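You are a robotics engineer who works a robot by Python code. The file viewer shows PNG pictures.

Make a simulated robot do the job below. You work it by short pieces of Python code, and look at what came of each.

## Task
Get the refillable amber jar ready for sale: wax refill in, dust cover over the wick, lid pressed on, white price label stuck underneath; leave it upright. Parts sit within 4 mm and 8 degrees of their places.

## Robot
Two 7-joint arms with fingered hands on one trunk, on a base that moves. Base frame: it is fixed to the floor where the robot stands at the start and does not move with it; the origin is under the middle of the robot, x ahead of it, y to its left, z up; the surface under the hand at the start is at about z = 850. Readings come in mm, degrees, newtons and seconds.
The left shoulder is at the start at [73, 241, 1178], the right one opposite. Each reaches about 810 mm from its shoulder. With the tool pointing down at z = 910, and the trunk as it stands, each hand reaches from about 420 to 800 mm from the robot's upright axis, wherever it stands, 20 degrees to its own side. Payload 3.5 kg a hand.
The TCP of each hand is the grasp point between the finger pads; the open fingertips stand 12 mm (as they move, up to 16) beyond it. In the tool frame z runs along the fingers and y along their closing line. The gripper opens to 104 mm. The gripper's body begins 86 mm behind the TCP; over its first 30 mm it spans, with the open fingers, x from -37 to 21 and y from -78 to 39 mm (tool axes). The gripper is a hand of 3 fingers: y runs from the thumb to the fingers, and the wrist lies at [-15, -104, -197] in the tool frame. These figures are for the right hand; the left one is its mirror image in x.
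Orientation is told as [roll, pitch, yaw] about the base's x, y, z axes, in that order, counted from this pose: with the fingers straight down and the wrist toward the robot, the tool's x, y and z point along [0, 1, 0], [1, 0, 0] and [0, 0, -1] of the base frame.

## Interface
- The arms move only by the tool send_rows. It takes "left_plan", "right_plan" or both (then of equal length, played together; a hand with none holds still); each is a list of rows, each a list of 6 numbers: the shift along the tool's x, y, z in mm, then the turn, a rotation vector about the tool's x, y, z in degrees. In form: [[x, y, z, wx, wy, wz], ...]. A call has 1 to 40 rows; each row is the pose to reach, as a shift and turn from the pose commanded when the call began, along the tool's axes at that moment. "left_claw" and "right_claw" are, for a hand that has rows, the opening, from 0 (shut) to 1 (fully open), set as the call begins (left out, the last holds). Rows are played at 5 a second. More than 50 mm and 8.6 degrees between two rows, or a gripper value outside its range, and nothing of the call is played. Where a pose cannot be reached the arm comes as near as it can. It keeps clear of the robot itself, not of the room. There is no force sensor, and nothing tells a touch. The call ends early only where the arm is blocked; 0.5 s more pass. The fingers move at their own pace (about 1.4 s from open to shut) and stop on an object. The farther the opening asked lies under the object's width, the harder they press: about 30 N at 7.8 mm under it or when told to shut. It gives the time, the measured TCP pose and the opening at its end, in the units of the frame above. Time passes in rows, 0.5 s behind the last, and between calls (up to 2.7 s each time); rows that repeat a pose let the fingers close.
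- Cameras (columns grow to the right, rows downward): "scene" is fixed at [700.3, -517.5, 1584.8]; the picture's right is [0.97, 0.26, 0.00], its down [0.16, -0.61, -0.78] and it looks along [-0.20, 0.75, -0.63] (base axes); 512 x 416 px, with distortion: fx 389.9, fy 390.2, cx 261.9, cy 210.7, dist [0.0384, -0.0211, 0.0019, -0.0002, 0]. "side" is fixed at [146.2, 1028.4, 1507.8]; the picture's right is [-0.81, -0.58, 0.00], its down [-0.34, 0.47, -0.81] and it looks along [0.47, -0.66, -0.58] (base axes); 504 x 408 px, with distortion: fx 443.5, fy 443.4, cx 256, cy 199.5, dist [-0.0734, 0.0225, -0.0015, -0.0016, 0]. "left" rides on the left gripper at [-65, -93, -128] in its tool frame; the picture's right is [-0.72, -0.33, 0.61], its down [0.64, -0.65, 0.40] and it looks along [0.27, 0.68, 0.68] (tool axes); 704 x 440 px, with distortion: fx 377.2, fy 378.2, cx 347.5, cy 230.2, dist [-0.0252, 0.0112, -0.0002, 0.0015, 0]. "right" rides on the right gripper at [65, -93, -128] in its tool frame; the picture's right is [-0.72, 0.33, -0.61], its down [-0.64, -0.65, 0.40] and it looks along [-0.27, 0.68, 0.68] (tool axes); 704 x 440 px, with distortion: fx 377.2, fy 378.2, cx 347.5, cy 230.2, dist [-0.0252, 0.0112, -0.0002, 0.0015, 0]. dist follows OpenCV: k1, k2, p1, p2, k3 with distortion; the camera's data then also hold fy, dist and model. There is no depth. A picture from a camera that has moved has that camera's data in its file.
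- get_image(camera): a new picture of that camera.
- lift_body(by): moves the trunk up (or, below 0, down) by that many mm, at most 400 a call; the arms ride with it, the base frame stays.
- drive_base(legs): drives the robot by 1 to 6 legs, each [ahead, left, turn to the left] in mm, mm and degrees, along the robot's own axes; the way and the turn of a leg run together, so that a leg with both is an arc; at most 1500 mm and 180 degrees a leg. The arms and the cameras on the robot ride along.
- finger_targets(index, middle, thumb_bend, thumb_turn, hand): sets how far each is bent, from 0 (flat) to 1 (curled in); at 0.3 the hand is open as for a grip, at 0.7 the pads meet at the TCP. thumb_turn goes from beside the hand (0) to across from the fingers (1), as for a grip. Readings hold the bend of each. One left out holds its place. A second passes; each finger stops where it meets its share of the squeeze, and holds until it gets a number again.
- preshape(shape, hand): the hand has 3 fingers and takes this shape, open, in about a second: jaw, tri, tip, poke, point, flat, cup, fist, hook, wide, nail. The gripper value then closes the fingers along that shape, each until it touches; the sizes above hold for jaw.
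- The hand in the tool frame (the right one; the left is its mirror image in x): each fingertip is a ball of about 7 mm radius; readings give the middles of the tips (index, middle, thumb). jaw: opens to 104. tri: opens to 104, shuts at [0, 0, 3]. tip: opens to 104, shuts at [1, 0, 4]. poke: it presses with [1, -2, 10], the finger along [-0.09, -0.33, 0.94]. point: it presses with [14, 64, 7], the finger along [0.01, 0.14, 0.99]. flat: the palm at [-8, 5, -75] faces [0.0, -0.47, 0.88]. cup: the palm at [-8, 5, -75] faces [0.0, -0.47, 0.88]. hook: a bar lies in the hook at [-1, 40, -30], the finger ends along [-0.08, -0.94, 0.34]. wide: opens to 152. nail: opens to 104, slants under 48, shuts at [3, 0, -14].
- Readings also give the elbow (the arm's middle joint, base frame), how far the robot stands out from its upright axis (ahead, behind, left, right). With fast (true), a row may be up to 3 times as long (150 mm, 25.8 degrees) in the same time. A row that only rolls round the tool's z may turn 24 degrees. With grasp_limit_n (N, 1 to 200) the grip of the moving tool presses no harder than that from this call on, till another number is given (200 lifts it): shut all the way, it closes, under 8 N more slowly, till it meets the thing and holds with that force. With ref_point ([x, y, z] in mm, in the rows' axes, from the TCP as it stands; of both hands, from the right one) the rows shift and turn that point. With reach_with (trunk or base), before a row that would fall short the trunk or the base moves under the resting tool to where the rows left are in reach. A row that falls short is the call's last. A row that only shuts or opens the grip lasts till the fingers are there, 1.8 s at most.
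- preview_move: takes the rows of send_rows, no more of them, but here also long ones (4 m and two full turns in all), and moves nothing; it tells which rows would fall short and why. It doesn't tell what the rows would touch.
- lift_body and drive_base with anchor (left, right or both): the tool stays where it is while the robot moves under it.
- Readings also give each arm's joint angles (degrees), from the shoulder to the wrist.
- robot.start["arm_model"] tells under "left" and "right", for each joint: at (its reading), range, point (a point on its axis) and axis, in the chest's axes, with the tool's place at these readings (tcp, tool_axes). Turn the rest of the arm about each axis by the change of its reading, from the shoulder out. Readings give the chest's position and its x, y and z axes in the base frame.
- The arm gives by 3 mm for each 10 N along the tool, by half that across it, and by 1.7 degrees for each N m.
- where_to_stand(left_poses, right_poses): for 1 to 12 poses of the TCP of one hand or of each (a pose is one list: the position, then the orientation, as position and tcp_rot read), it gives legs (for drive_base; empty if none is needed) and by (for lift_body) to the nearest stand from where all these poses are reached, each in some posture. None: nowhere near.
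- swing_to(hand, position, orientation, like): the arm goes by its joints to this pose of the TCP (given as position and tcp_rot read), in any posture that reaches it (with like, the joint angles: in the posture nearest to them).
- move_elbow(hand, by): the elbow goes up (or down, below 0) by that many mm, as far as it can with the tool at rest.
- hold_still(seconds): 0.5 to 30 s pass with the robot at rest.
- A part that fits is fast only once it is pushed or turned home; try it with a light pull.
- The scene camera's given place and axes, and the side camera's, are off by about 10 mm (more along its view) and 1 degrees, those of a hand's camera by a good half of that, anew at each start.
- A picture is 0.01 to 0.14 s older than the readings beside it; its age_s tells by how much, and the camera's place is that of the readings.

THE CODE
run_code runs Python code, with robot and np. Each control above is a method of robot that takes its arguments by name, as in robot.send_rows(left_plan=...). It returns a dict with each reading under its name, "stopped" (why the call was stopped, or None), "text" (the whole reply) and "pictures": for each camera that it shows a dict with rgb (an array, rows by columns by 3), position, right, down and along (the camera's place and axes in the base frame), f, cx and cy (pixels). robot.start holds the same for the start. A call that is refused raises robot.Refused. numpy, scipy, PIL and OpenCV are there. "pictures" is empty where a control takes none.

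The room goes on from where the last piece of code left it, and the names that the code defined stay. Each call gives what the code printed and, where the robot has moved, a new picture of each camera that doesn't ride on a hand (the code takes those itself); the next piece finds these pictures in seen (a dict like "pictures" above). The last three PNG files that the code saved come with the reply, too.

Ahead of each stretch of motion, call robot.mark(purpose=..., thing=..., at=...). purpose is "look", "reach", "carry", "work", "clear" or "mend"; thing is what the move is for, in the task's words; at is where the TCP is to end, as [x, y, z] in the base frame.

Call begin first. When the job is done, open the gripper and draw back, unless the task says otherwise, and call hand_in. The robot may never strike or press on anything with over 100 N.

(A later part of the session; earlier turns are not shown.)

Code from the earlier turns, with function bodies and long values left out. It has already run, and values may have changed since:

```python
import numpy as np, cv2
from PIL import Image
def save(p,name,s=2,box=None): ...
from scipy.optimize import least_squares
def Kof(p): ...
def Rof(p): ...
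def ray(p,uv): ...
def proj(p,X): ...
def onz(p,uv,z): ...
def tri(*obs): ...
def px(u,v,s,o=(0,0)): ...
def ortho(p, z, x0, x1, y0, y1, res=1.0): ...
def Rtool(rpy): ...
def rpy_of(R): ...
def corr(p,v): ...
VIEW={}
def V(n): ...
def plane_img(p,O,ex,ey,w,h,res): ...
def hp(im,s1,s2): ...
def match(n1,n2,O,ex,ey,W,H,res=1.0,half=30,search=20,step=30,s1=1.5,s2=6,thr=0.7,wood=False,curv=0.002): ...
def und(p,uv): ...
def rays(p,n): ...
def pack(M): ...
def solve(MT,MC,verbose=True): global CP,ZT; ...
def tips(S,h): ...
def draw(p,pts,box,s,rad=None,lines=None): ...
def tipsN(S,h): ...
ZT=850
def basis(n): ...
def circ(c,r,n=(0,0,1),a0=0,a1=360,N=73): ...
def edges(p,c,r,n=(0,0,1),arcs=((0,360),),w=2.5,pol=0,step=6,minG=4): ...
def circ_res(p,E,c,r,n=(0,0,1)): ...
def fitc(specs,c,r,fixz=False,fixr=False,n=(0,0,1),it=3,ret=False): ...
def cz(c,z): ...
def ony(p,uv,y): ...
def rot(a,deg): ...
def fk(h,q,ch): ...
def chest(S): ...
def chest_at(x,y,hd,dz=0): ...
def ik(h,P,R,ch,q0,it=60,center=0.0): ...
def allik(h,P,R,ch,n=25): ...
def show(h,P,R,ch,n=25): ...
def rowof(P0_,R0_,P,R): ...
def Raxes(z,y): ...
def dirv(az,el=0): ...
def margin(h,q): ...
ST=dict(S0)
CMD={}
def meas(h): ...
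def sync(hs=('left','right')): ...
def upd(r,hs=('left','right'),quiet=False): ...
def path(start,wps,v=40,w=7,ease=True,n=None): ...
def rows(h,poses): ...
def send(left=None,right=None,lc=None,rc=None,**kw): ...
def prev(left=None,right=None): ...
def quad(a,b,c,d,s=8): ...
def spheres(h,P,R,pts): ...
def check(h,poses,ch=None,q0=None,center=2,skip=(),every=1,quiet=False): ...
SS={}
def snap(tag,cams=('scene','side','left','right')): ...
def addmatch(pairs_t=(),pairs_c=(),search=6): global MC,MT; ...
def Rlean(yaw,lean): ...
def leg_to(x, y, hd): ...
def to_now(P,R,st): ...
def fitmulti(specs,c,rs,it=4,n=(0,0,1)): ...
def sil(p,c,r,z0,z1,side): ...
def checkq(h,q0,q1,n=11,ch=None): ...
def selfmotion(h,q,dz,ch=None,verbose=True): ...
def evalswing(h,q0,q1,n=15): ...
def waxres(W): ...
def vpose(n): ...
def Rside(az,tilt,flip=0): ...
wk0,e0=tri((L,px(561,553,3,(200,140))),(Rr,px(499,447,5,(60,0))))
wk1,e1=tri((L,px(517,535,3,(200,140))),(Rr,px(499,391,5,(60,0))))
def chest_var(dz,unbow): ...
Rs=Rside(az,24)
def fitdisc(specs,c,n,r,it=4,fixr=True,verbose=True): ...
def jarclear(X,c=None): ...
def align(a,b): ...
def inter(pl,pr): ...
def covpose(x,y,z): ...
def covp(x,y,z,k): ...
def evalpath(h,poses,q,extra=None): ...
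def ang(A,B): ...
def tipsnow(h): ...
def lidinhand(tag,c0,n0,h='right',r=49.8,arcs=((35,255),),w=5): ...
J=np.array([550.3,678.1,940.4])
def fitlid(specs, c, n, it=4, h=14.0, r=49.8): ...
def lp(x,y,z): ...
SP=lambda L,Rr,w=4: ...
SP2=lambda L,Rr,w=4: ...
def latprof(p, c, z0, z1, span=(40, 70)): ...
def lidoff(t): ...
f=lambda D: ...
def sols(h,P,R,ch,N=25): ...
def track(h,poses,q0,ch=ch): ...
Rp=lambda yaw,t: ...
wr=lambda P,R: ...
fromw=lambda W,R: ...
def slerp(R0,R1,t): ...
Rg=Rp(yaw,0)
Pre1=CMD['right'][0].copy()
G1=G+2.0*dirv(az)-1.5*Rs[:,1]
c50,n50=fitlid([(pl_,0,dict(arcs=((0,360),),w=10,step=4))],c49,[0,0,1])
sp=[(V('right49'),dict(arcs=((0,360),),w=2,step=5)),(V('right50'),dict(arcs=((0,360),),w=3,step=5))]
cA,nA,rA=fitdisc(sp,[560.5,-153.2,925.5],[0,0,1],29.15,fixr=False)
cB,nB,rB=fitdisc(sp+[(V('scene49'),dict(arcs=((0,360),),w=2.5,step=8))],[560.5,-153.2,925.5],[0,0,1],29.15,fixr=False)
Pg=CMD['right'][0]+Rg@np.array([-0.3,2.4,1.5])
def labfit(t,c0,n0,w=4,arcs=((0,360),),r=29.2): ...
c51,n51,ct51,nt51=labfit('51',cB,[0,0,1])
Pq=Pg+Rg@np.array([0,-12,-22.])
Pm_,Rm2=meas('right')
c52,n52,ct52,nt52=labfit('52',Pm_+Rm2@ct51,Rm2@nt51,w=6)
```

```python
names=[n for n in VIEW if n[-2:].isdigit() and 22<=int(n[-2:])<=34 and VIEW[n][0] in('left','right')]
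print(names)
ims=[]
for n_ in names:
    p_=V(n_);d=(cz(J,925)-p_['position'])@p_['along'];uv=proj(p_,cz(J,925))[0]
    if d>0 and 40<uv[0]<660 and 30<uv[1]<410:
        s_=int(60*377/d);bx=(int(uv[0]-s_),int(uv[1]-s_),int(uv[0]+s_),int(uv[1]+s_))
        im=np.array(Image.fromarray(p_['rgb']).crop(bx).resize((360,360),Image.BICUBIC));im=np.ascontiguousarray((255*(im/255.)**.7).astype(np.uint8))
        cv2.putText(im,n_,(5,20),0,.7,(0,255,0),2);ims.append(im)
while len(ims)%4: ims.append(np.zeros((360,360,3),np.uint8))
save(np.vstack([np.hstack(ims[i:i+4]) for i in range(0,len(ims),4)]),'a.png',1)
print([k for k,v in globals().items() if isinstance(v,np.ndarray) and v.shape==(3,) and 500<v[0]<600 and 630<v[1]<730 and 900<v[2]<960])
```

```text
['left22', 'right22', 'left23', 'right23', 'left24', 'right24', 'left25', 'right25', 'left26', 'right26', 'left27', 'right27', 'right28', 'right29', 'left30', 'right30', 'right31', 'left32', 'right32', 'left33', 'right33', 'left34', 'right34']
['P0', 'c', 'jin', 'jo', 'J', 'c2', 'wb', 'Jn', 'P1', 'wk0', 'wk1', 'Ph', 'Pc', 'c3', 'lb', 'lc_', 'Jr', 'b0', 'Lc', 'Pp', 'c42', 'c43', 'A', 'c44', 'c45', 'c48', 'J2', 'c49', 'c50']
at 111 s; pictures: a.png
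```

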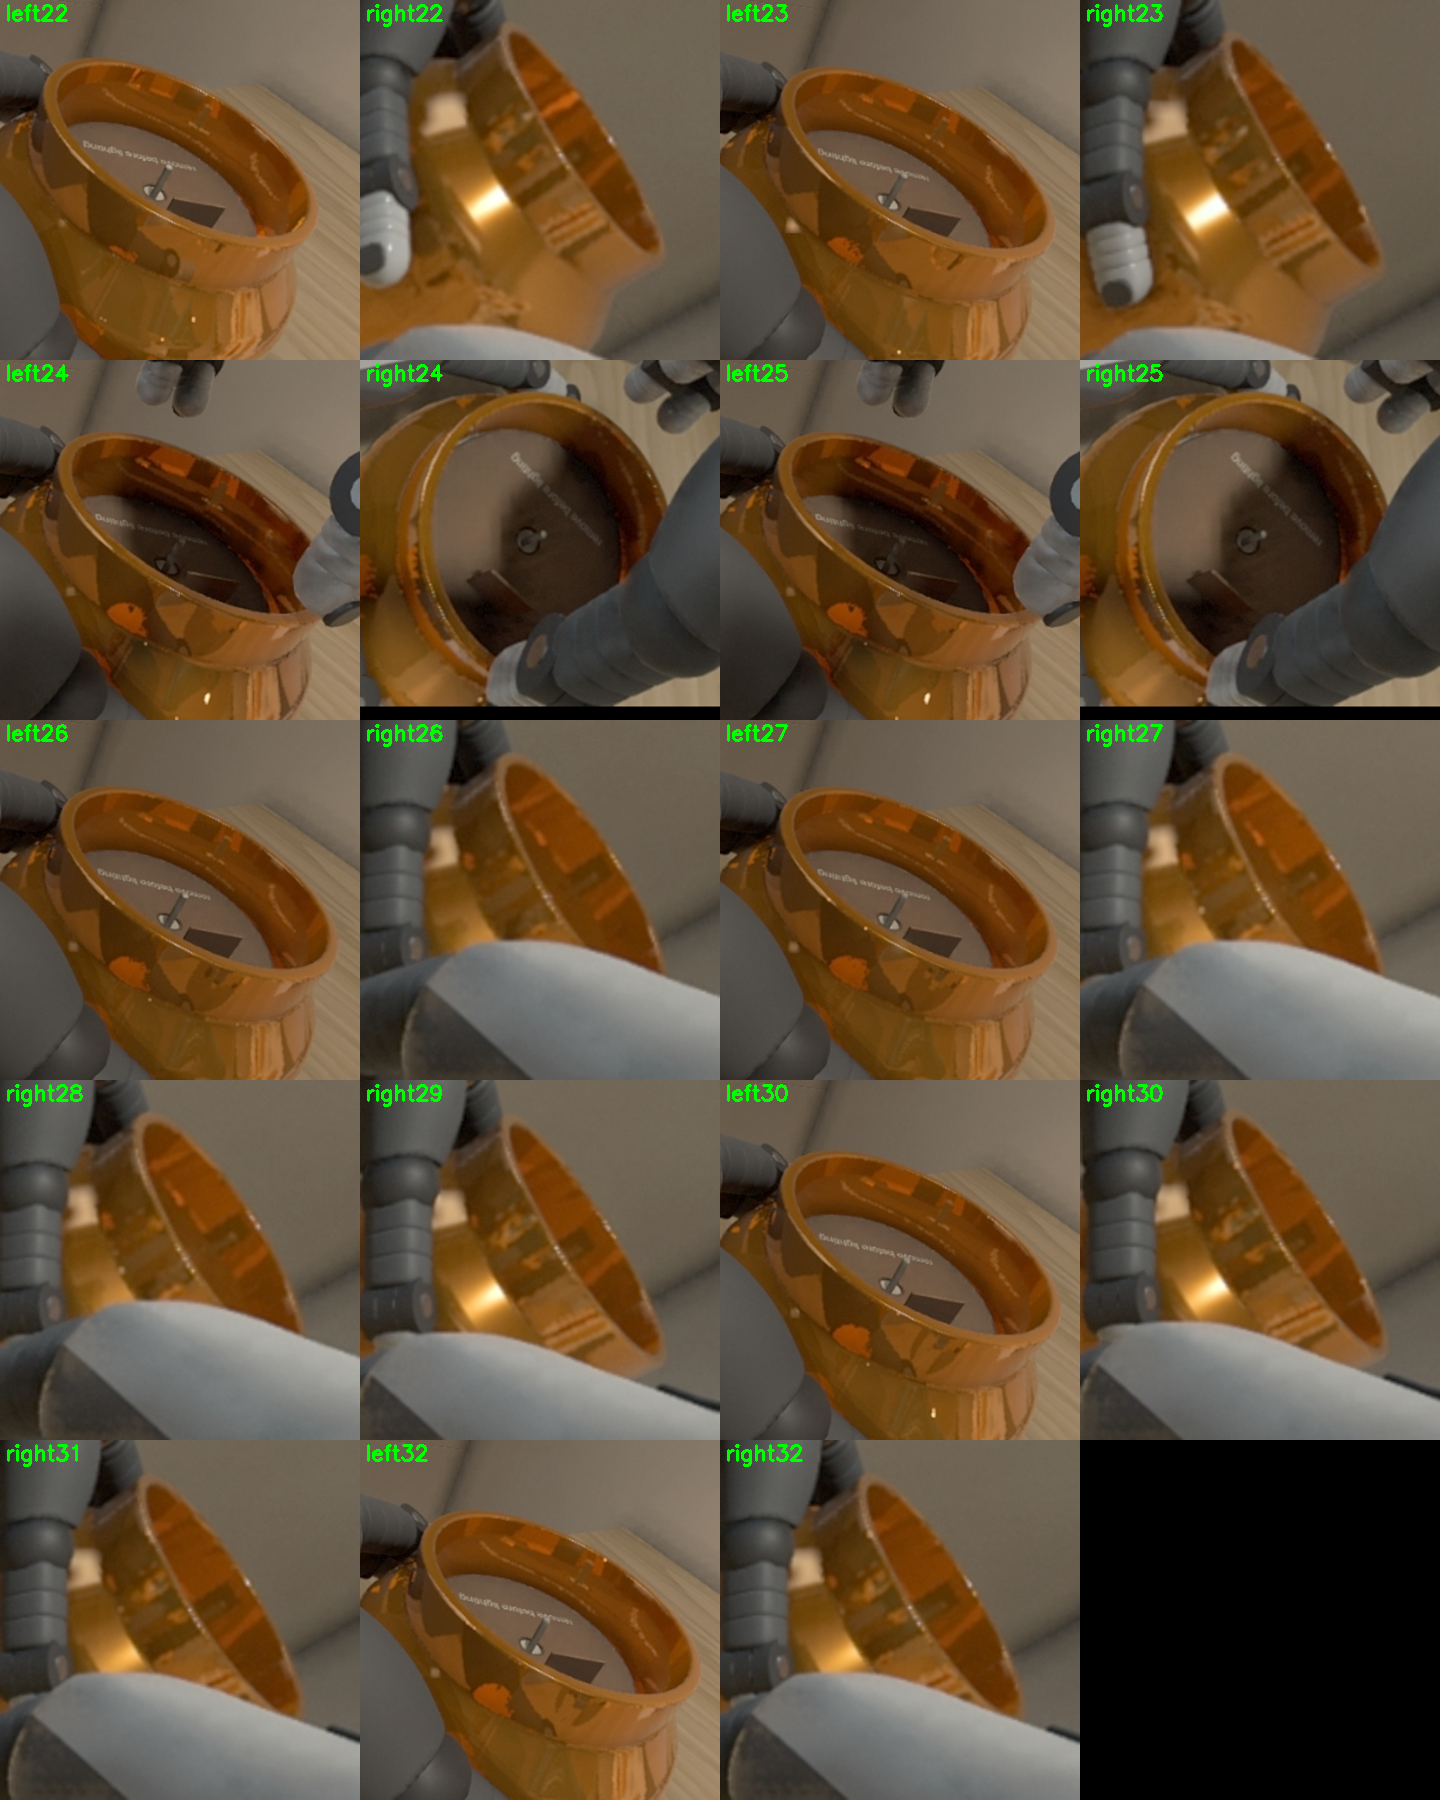

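```python
print(wk0,wk1)
azm=-25;Rf=Rside(azm,24,180);Tm=np.array([552,548,1024.])
# jar in the left tool frame
PL,RL=meas('left')
jc=np.array([c50[0]+0.8,c50[1]-0.8,ZT]);jb_t=(jc-PL)@RL;jn_t=np.array([0,0,1.])@RL
print('bottom in tool',jb_t,jn_t)
Bm=Tm+Rf@jb_t;print('B',Bm,Rf@jn_t)
L1=(G1+[0,0,45],Rs)
wl=[(np.array([548,650,990.]),Rside(-34,24,25)),(np.array([548,600,1050.]),Rside(-31,24,80)),(np.array([550,565,1056.]),Rside(-28,24,130)),(Tm,Rf)]
pl=path(L1,wl,v=30,w=8.0);print(len(pl));check('left',[L1]*2+pl,every=2,skip=('jar',))
yp=50;Rm=Rp(yp,41)
R1_=(np.array([516,-132,975.]),Rp(-13,4))
Pm=Bm-17*dirv(yp)+[0,0,60]
wr_=[fromw([420,20,1190],Rp(2,22)),fromw([475,230,1305],Rp(30,38)),(Pm,Rm)]
pr_=path(R1_,wr_,v=45,w=8,n=len(pl));print(len(pr_));check('right',[R1_]*2+pr_,every=2)
inter(pl,pr_)
print([round(np.linalg.norm(a[0]-(b[0]+b[1]@[0,-2,24]))) for a,b in zip(pl,pr_)])
prev(left=[L1]+pl+[pl[-1]],right=[R1_]+pr_+[(Pm-[0,0,32],Rm)])
```

```text
[547.7 686.4 913.7] [547.4 686.7 927.1]
bottom in tool [40.7  1.6 13.6] [-0.9  0.  -0.4]
B [ 547.6  548.3 1066.7] [ 0. -0. -1.]
24
0 [551. 667. 935.] e0 [ 18  41 -60 114 -38 -54 157] m15 elb [ 147.  887. 1050.] (71, 'fing', 'table')
2 [550. 664. 946.] e0 [ 15  39 -56 115 -42 -54 153] m19 elb [ 138.  876. 1040.] (85, 'fing', 'table')
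4 [548. 654. 981.] e0 [ 13  35 -55 117 -57 -57 145] m27 elb [ 132.  859. 1028.] (100, 'wrist', 'table')
6 [ 548.  641. 1007.] e0 [ 12  32 -57 116 -70 -59 138] m28 elb [ 134.  844. 1019.] (104, 'wrist', 'table')
8 [ 548.  626. 1028.] e0 [ 13  30 -59 112 -84 -60 133] m32 elb [ 141.  835. 1015.] (97, 'wrist', 'table')
10 [ 548.  611. 1043.] e0 [ 16  29 -62 108 -97 -61 131] m36 elb [ 153.  832. 1015.] (79, 'fore', 'table')
12 [ 548.  597. 1051.] e0 [  20   29  -66  101 -109  -63  130] m42 elb [ 171.  832. 1019.] (55, 'fore', 'table')
14 [ 548.  585. 1054.] e0 [  24   29  -70   95 -119  -65  126] m45 elb [ 189.  835. 1025.] (37, 'fore', 'table')
16 [ 549.  574. 1055.] e0 [  29   30  -74   92 -126  -65  120] m38 elb [ 205.  843. 1036.] (31, 'fore', 'table')
18 [ 550.  565. 1056.] e0 [  34   32  -78   90 -132  -63  114] m32 elb [ 221.  855. 1050.] (32, 'fore', 'table')
20 [ 551.  558. 1051.] e0 [  39   34  -82   88 -137  -60  108] m27 elb [ 236.  867. 1066.] (31, 'cam', 'table')
22 [ 551.  552. 1040.] e0 [  44   36  -87   88 -142  -56  101] m22 elb [ 248.  878. 1083.] (30, 'cam', 'table')
24 [ 552.  548. 1027.] e0 [  49   37  -92   88 -145  -50   93] m19 elb [ 257.  888. 1100.] (34, 'cam', 'table')
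25 [ 552.  548. 1024.] e0 [  51   38  -93   88 -145  -49   91] m19 elb [ 260.  890. 1105.] (36, 'cam', 'table')
24
0 [ 516. -132.  975.] e0 [ -29   23   56  110 -128   55  -15] m34 elb [  93.   60. 1051.] (59, 'fing', 'disp')
2 [ 523. -117.  980.] e0 [ -29   25   54  113 -129   59  -12] m31 elb [  98.   55. 1053.] (56, 'fing', 'disp')
4 [548. -64. 996.] e0 [ -28   32   49  119 -131   71   -3] m25 elb [ 120.   29. 1065.] (49, 'fing', 'disp')
6 [ 563.   -7. 1014.] e0 [ -25   41   44  124 -129   81    6] m20 elb [ 151.    0. 1084.] (62, 'fing', 'disp')
8 [ 564.   51. 1034.] e0 [ -23   50   38  130 -124   88   15] m14 elb [ 182.  -25. 1111.] (47, 'fing', 'card')
10 [ 564.  108. 1056.] e0 [ -17   62   29  134 -116   91   25] m10 elb [ 225.  -48. 1152.] (64, 'fing', 'card')
12 [ 563.  166. 1077.] e0 [  -3   81   10  136 -105   83   35] m8 elb [ 277.  -65. 1237.] (84, 'fing', 'card')
14 [ 562.  224. 1094.] e0 [  38   68  -23  136 -105   99   37] m8 elb [ 338.  -30. 1195.] (101, 'fing', 'card')
16 [ 561.  285. 1105.] e0 [  54   57  -37  134 -104  106   41] m9 elb [ 394.   14. 1185.] (116, 'fing', 'card')
18 [ 558.  345. 1113.] e0 [  66   47  -49  130 -103  108   46] m7 elb [ 437.   59. 1195.] (131, 'fing', 'card')
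20 [ 552.  406. 1120.] e0 [  76   38  -59  125 -101  106   49] m9 elb [ 470.  106. 1216.] (146, 'fing', 'card')
22 [ 545.  467. 1125.] e0 [  83   29  -68  118 -100  102   50] m13 elb [ 491.  155. 1242.] (162, 'fing', 'card')
24 [ 538.  525. 1127.] e0 [ 89  20 -75 111 -99  97  50] m18 elb [ 500.  204. 1266.] (175, 'fing', 'card')
25 [ 537.  535. 1127.] e0 [ 92  19 -77 110 -98  95  50] m20 elb [ 501.  211. 1276.] (178, 'fing', 'card')
[(365, 'upper', 'upper'), (365, 'upper', 'upper'), (365, 'upper', 'upper'), (365, 'upper', 'upper'), (365, 'upper', 'upper'), (365, 'upper', 'upper'), (365, 'upper', 'upper'), (365, 'upper', 'upper'), (365, 'upper', 'upper'), (365, 'upper', 'upper'), (365, 'cam', 'fing'), (347, 'cam', 'fing'), (330, 'fing', 'fing'), (290, 'fing', 'fing'), (251, 'fing', 'fing'), (214, 'fing', 'fing'), (180, 'fing', 'fing'), (150, 'fing', 'fing'), (119, 'fing', 'fing'), (90, 'fing', 'fing'), (67, 'fing', 'fing'), (54, 'fing', 'fing'), (52, 'fing', 'fing'), (55, 'fing', 'fing')]
[787, 754, 720, 685, 649, 612, 574, 537, 500, 463, 426, 390, 354, 318, 282, 247, 213, 180, 150, 122, 100, 87, 86, 89]
every row is in reach
left fingertips at the last pose, as now bent (base frame): [[522.0, 487.0, 1019.0], [517.0, 490.0, 1036.0], [576.0, 604.0, 1025.0]]
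right fingertips at the last pose, as now bent (base frame): [[539.0, 534.0, 1090.0], [503.0, 508.0, 1135.0], [541.0, 539.0, 1099.0]]
at 111 s; pictures: scene, side
```

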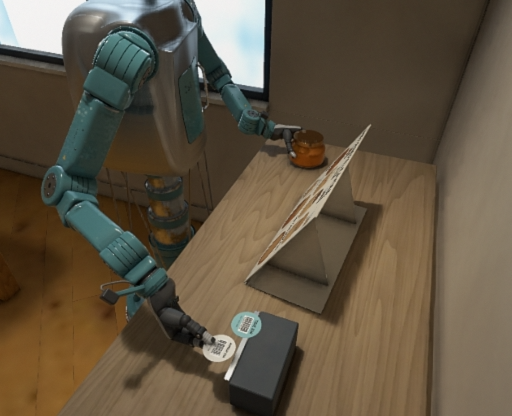

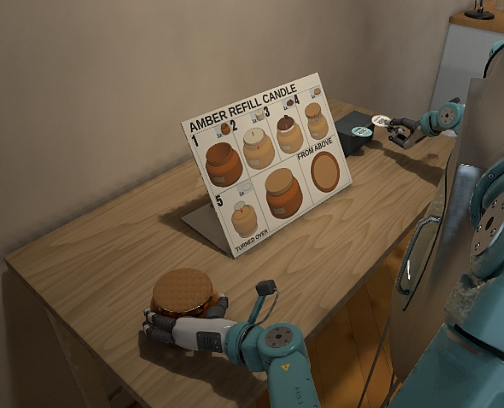

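```python
robot.mark(purpose='carry',thing='jar (left hand) and white price label (right hand)',at=Pm.tolist())
L1=(G1+[0,0,40],Rs)
send(left=path(CMD['left'],[L1],n=4),right=path(CMD['right'],[R1_],n=4))
snap(53)
def jarfit(t,ct,nt,w=8):
    S_=SS[t];P_=np.array(S_['left_position']);R_=Rtool(S_['left_tcp_rot'])
    c,n=fitlid([(V('left'+t),0,dict(arcs=((0,360),),w=w,step=4))],P_+R_@ct,R_@nt)
    print('  lid in tool',np.round((c-P_)@R_,2),np.round(n@R_,3));return (c-P_)@R_,n@R_
S_=SS['50'];P_=np.array(S_['left_position']);R_=Rtool(S_['left_tcp_rot'])
lt50=((c50-P_)@R_,n50@R_);print(lt50)
lt53=jarfit('53',*lt50)
Pm_,Rm2=meas('right')
c53,n53,ct53,nt53=labfit('53',Pm_+Rm2@ct52,Rm2@nt52,w=5)
save(V('left53'),'a.png',2)
save(draw(V('right53'),None,(160,170,460,440),3,lines=[circ(c53,29.2,n53)]),'b.png',1)
save(draw(V('side53'),None,(115,230,295,390),5),'c.png',1)
```

```text
t 112.5 stopped None base [102.7, 448.0, 10.8] chest [135.2, 455.7, 1282.1]
  left [547.8, 667.1, 930.9] [-66.1, 0.2, 54.9] w 119.3 tips [[-5.7, 66.6, -1.9], [11.8, 65.6, -1.8], [1.5, -61.6, -1.5]] q [11.7, 38.0, -51.5, 114.4, -38.2, -50.1, 151.8] elb [126.3, 870.1, 1032.9]
  right [514.0, -132.3, 974.7] [4.0, 86.2, 171.0] w 0.0 tips [[2.4, 2.7, 3.7], [-8.4, -3.1, -57.4], [-1.0, -6.9, 1.8]] q [-29.8, 23.3, 55.8, 110.6, -127.4, 55.0, -14.5] elb [92.6, 59.4, 1049.0]
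  err left [-2.9  0.5  0.9] [-0.2  0.  -0.1]
  err right [-2.  -0.3 -0.3] [-0.3 -0.1  0. ]
(array([-44.5,   2.5, -24.7]), array([-0.9,  0. , -0.4]))
top [540.4, 663.84, 985.94] tilt [3.55, 2.92] bottom [539.54, 663.13, 971.98] [83] med 1.03
  lid in tool [-48.6  -7.1 -26.1] [-0.9  0.1 -0.4]
c [535.93, -139.69, 976.22] n [-0.005, 0.114, 0.993] r 29.20 [68] med 0.09 sd [0.47, 0.04, 0.26, 0.13, 0.14, 0.0]
  in tool [ 2.3 -3.  22.9] roll -6.0 pitch -5.5
at 112 s; pictures: scene, side, a.png, b.png, c.png
```

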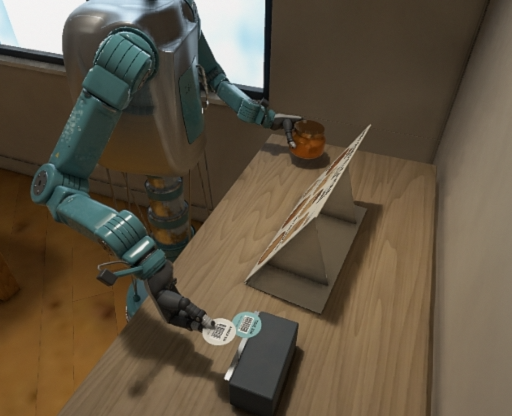

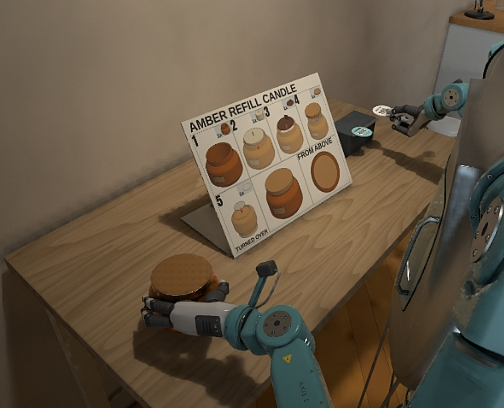

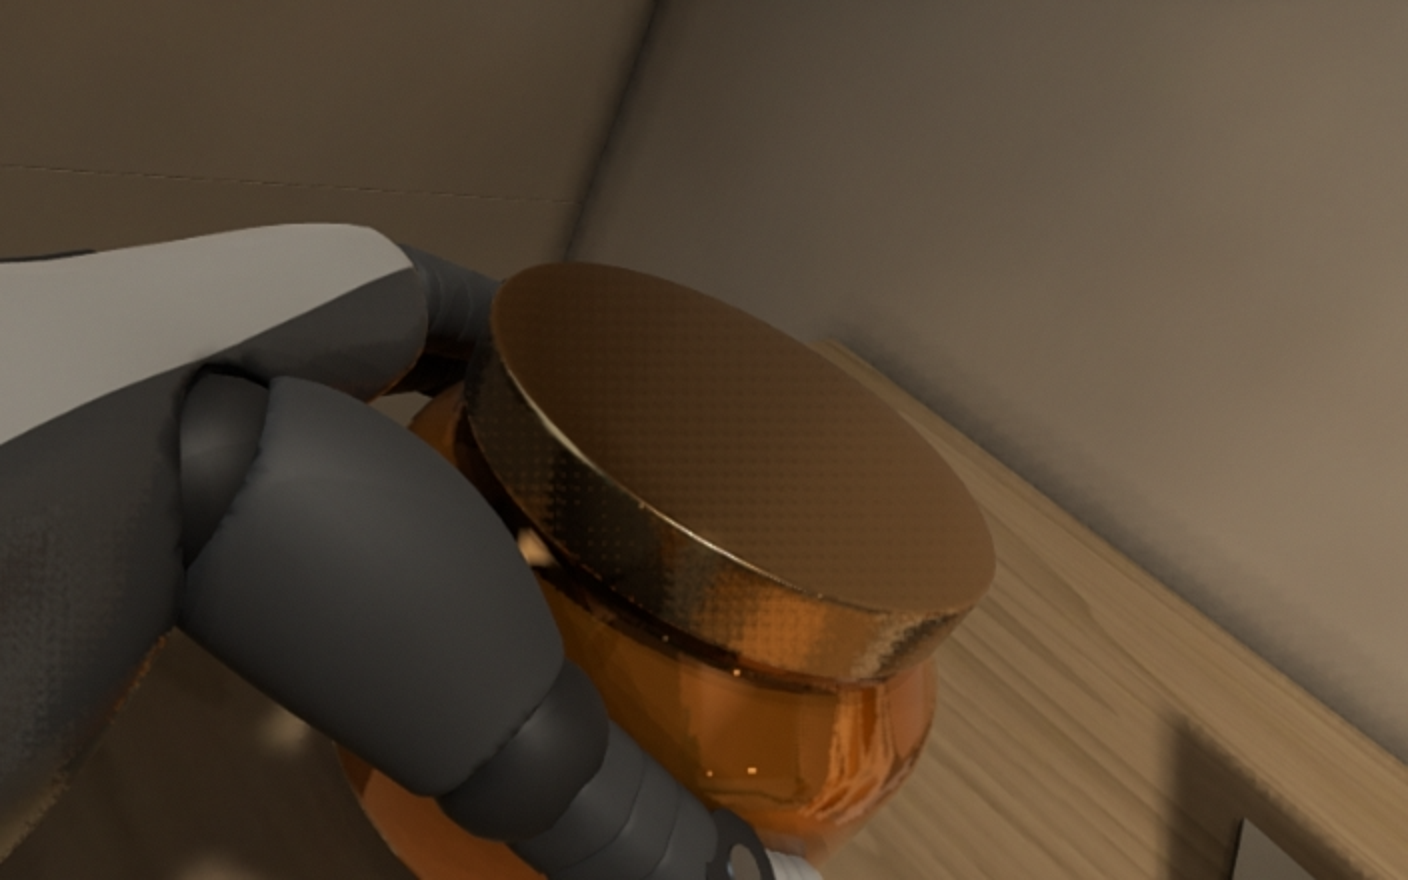

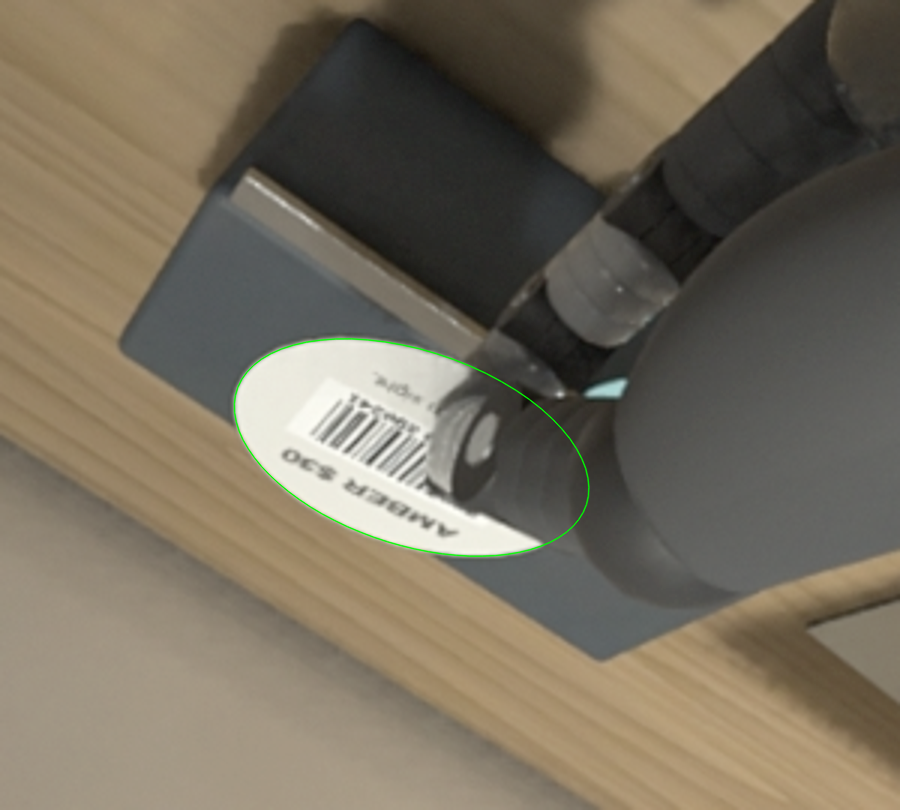

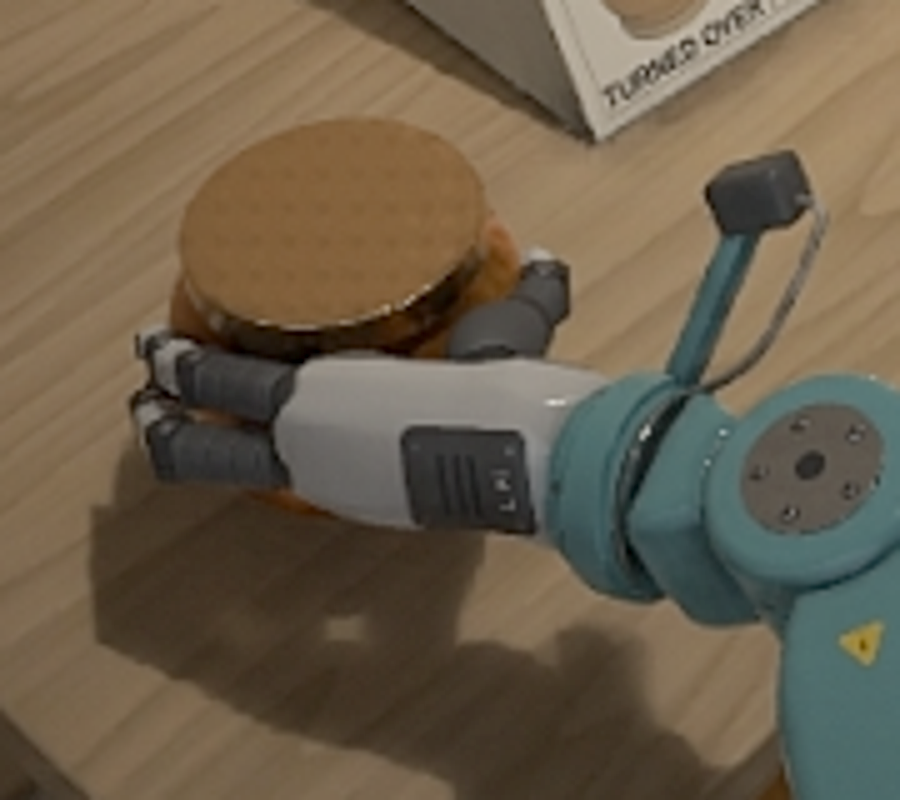

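```python
def jarfit(t,ct,nt,ws=(14,8,4,2.5),side=False):
    S_=SS[t];P_=np.array(S_['left_position']);R_=Rtool(S_['left_tcp_rot'])
    c,n=P_+R_@ct,R_@nt
    import io,contextlib
    for w in ws:
        with contextlib.redirect_stdout(io.StringIO()) as f_:
            c,n=fitlid([(V('left'+t),0,dict(arcs=((0,360),),w=w,step=4))],c,n)
    print(f_.getvalue().strip())
    print('  lid in tool',np.round((c-P_)@R_,2).tolist(),np.round(n@R_,3).tolist());return (c-P_)@R_,n@R_
p_=V('left53');P_,R_=meas('left')
# hand-picked rim points
uvs=np.array([px(u,v,2) for u,v in[(492,320),(520,272),(580,263),(700,295),(830,362),(940,455),(996,560),(960,606),(880,611),(760,572),(640,503),(540,415)]])
def f_(x):
    n=np.array([x[3],x[4],1.]);n/=np.linalg.norm(n);return circ_res(p_,uvs,x[:3],49.8,n)
s_=least_squares(f_,[548,672,982,0,0]);print(s_.x,np.abs(s_.fun).max())
n_=np.array([s_.x[3],s_.x[4],1.]);n_/=np.linalg.norm(n_)
lt53=jarfit('53',(s_.x[:3]-P_)@R_,n_@R_,ws=(3,2.5))
print('before',np.round(lt50[0],2).tolist(),np.round(lt50[1],3).tolist())
c_=P_+R_@lt53[0];n_=R_@lt53[1]
save(np.hstack([draw(V('left50'),None,(150,100,540,440),2),draw(p_,None,(150,100,540,440),2,lines=[circ(c_,49.8,n_),circ(c_-14*n_,49.8,n_)])]),'a.png',1)
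save(np.hstack([draw(V('side53'),None,(115,230,295,390),4,lines=[circ(c_,49.8,n_)]),draw(V('scene53'),None,(262,100,352,180),8,lines=[circ(c_,49.8,n_),circ(c_-93.3*n_,50,n_)])]),'b.png',1)
print(tipsnow('left'))
```

```text
[548.8 670.6 978.8   0.1   0. ] 0.6343740264402515
top [548.35, 670.6, 979.07] tilt [3.85, 0.09] bottom [547.41, 670.58, 965.1] [86] med 0.19
  lid in tool [-43.41, 3.01, -20.95] [-0.934, 0.036, -0.355]
before [-44.47, 2.47, -24.69] [-0.916, 0.015, -0.4]
[[ -7.3  65.1  -3.3]
 [ 11.2  64.9  -3. ]
 [ -0.2 -63.1  -2.1]]
at 112 s; pictures: scene, side, a.png, b.png
```

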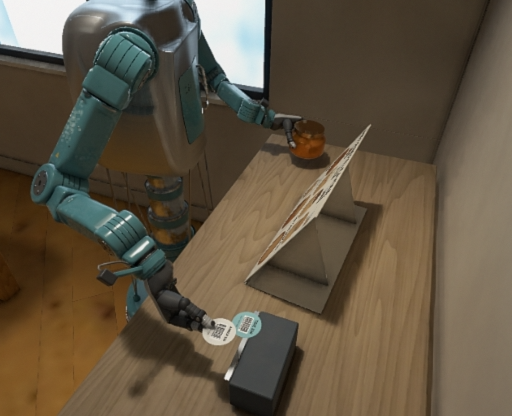

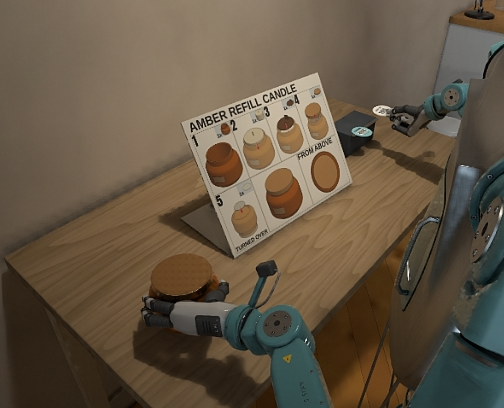

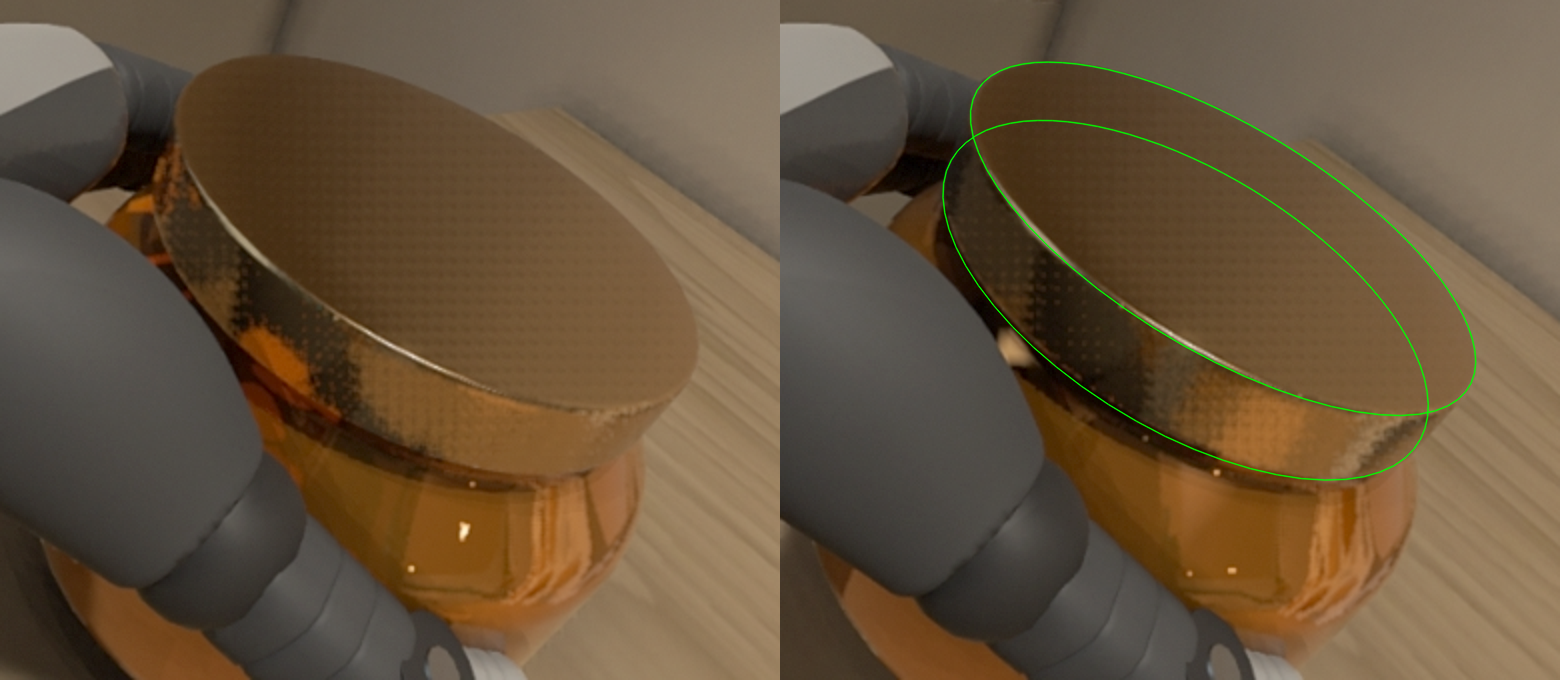

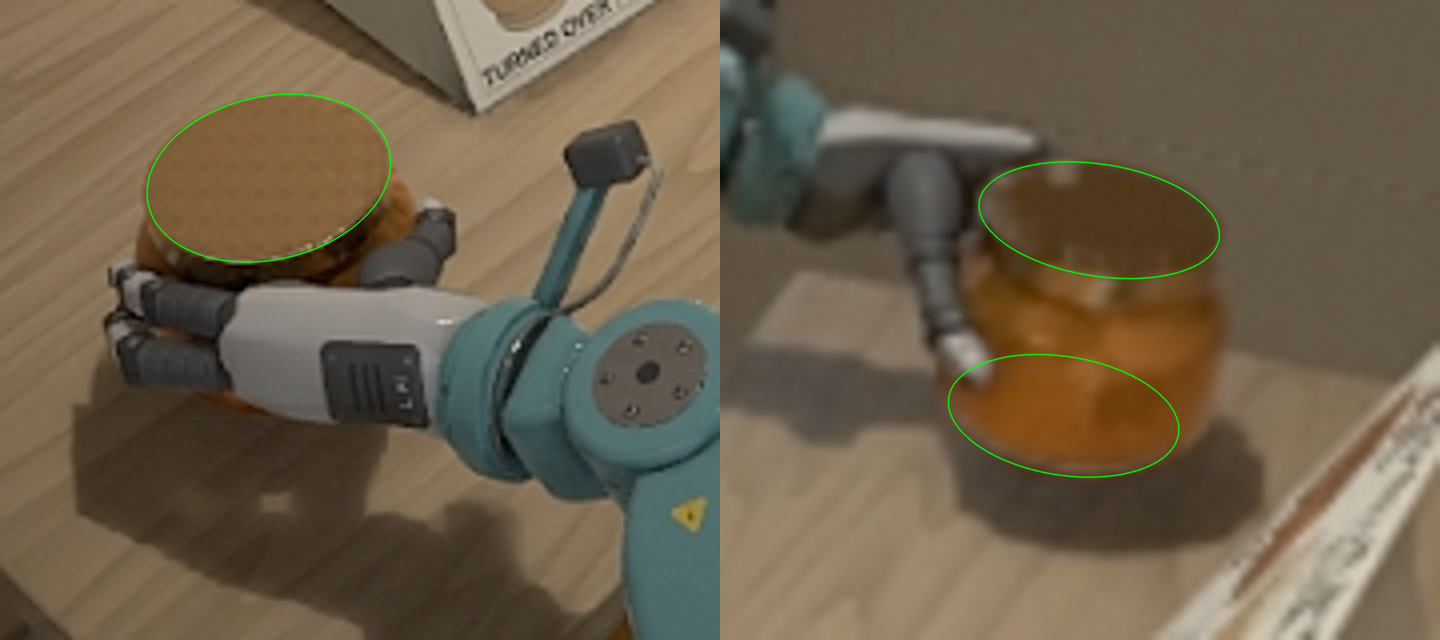

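```python
upd(robot.hold_still(seconds=1.0))
snap(54,('left','right'))
lt54=jarfit('54',*lt53,ws=(5,3,2.5))
Pm_,Rm2=meas('right')
c54,n54,ct54,nt54=labfit('54',Pm_+Rm2@ct53,Rm2@nt53,w=4)
A_=V('left53')['rgb'].astype(float);B_=V('left54')['rgb'].astype(float)
save(np.clip(128+3*(B_-A_),0,255).astype(np.uint8),'a.png',2)
```

```text
t 113.5 stopped None base [102.7, 448.0, 10.8] chest [135.2, 455.8, 1282.1]
  left [548.0, 667.1, 930.9] [-66.2, 0.1, 55.0] w 119.3 tips [[-5.7, 66.6, -1.9], [11.8, 65.6, -1.8], [1.5, -61.6, -1.5]] q [11.7, 38.0, -51.5, 114.3, -38.3, -50.1, 151.9] elb [126.3, 870.1, 1032.9]
  right [514.2, -132.0, 974.8] [4.0, 86.2, 170.9] w 0.0 tips [[2.4, 2.7, 3.7], [-8.4, -3.1, -57.4], [-1.0, -6.9, 1.8]] q [-29.8, 23.2, 55.7, 110.6, -127.4, 55.0, -14.5] elb [92.6, 59.4, 1049.0]
top [548.53, 670.62, 978.96] tilt [3.81, 0.14] bottom [547.6, 670.59, 964.99] [87] med 0.24
  lid in tool [-43.34, 3.11, -20.84] [-0.934, 0.038, -0.354]
c [537.97, -139.46, 975.51] n [-0.009, 0.107, 0.994] r 29.20 [62] med 0.06 sd [0.6, 0.04, 0.34, 0.14, 0.15, 0.0]
  in tool [ 1.9 -2.4 24.7] roll -5.6 pitch -5.7
at 113 s; pictures: scene, side, a.png
```

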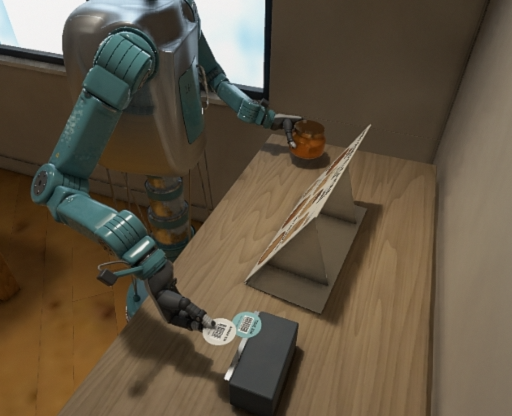

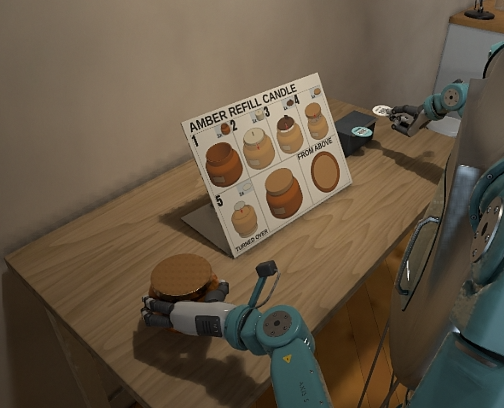

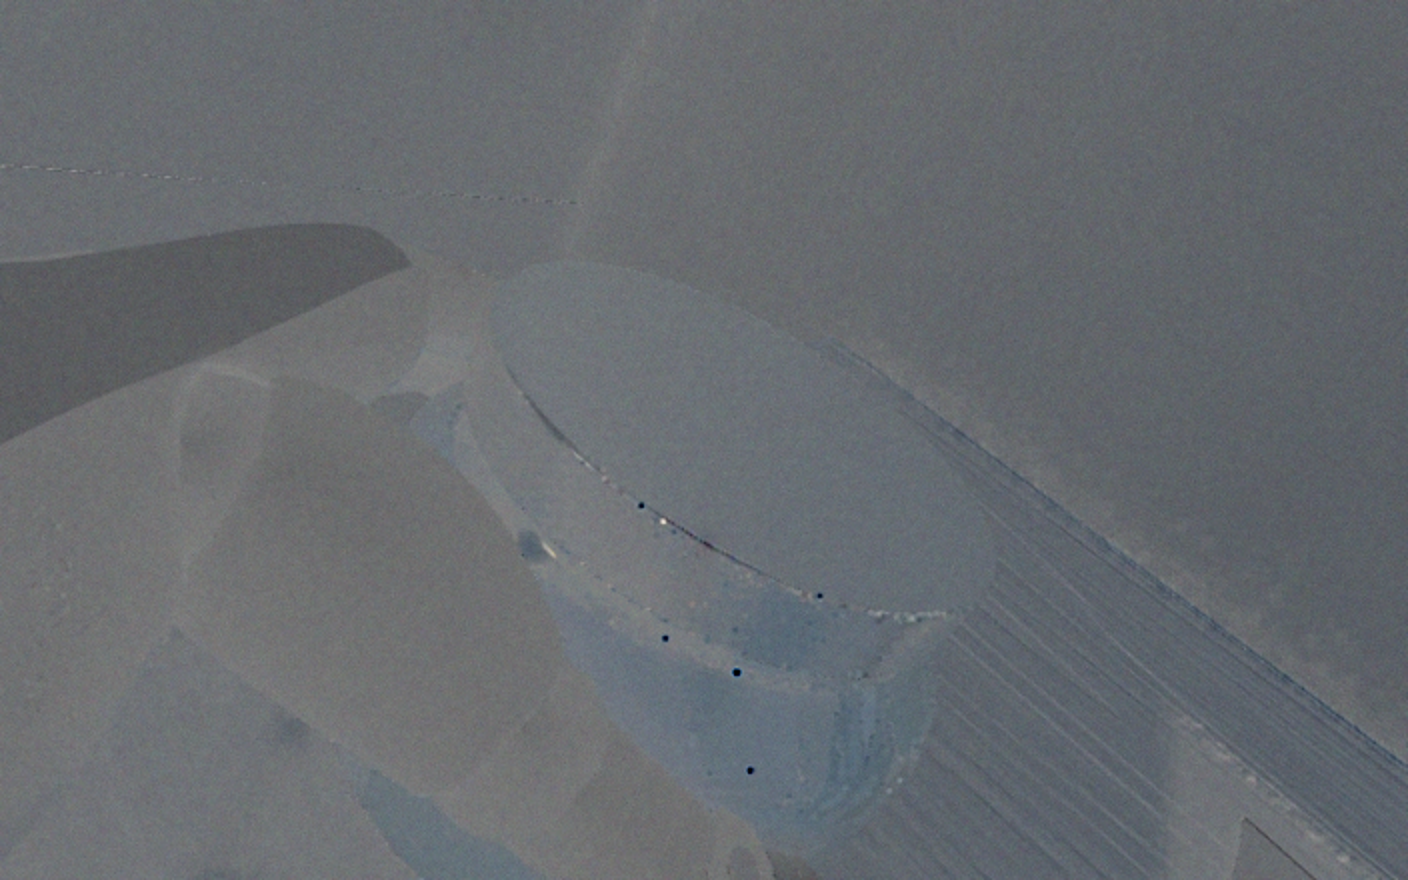

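```python
robot.mark(purpose='carry',thing='white price label (right hand) to the turned-over jar (left hand)',at=Pm.tolist())
pl=path(CMD['left'],wl,v=30,w=7.8)
pr_=path(CMD['right'],wr_,v=45,w=8,n=len(pl));print(len(pl))
send(left=pl,right=pr_)
snap(55)
print(tipsnow('left'),tipsnow('right'))
save(V('right55'),'a.png',2)
save(V('left55'),'b.png',2)
save(np.hstack([draw(V('side55'),None,(130,130,330,330),3.5),draw(V('scene55'),None,(250,20,400,170),3.5*200/150)[:700]]),'c.png',1)
```

```text
25
t 119.0 stopped None base [102.7, 448.0, 10.8] chest [135.3, 455.5, 1282.4]
  left [551.1, 549.1, 1026.2] [114.1, -0.2, -115.1] w 118.7 tips [[-6.9, 63.9, -1.2], [9.8, 65.1, 0.1], [-1.0, -63.7, -1.0]] q [49.9, 38.3, -91.8, 89.3, -145.7, -48.7, 92.0] elb [256.2, 894.2, 1103.5]
  right [535.5, 534.3, 1125.5] [-0.1, 49.0, -130.3] w 0.0 tips [[2.4, 2.7, 3.7], [-8.4, -3.1, -57.4], [1.7, -7.3, 2.9]] q [88.3, 17.8, -73.5, 110.1, -99.9, 98.1, 50.4] elb [500.6, 215.6, 1257.1]
  err left [-0.9  1.1  2.2] [-0.2 -0.  -0.1]
  err right [-1.1 -1.  -1.2] [ 0.   0.1 -0.2]
[[ -3.8  64.9  -1.2]
 [ 12.4  65.6  -0.8]
 [  1.7 -63.1  -1.3]] [[  2.6   3.2   3.5]
 [ -8.2  -2.5 -58.5]
 [  1.7  -6.6   2.6]]
at 119 s; pictures: scene, side, a.png, b.png, c.png
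```

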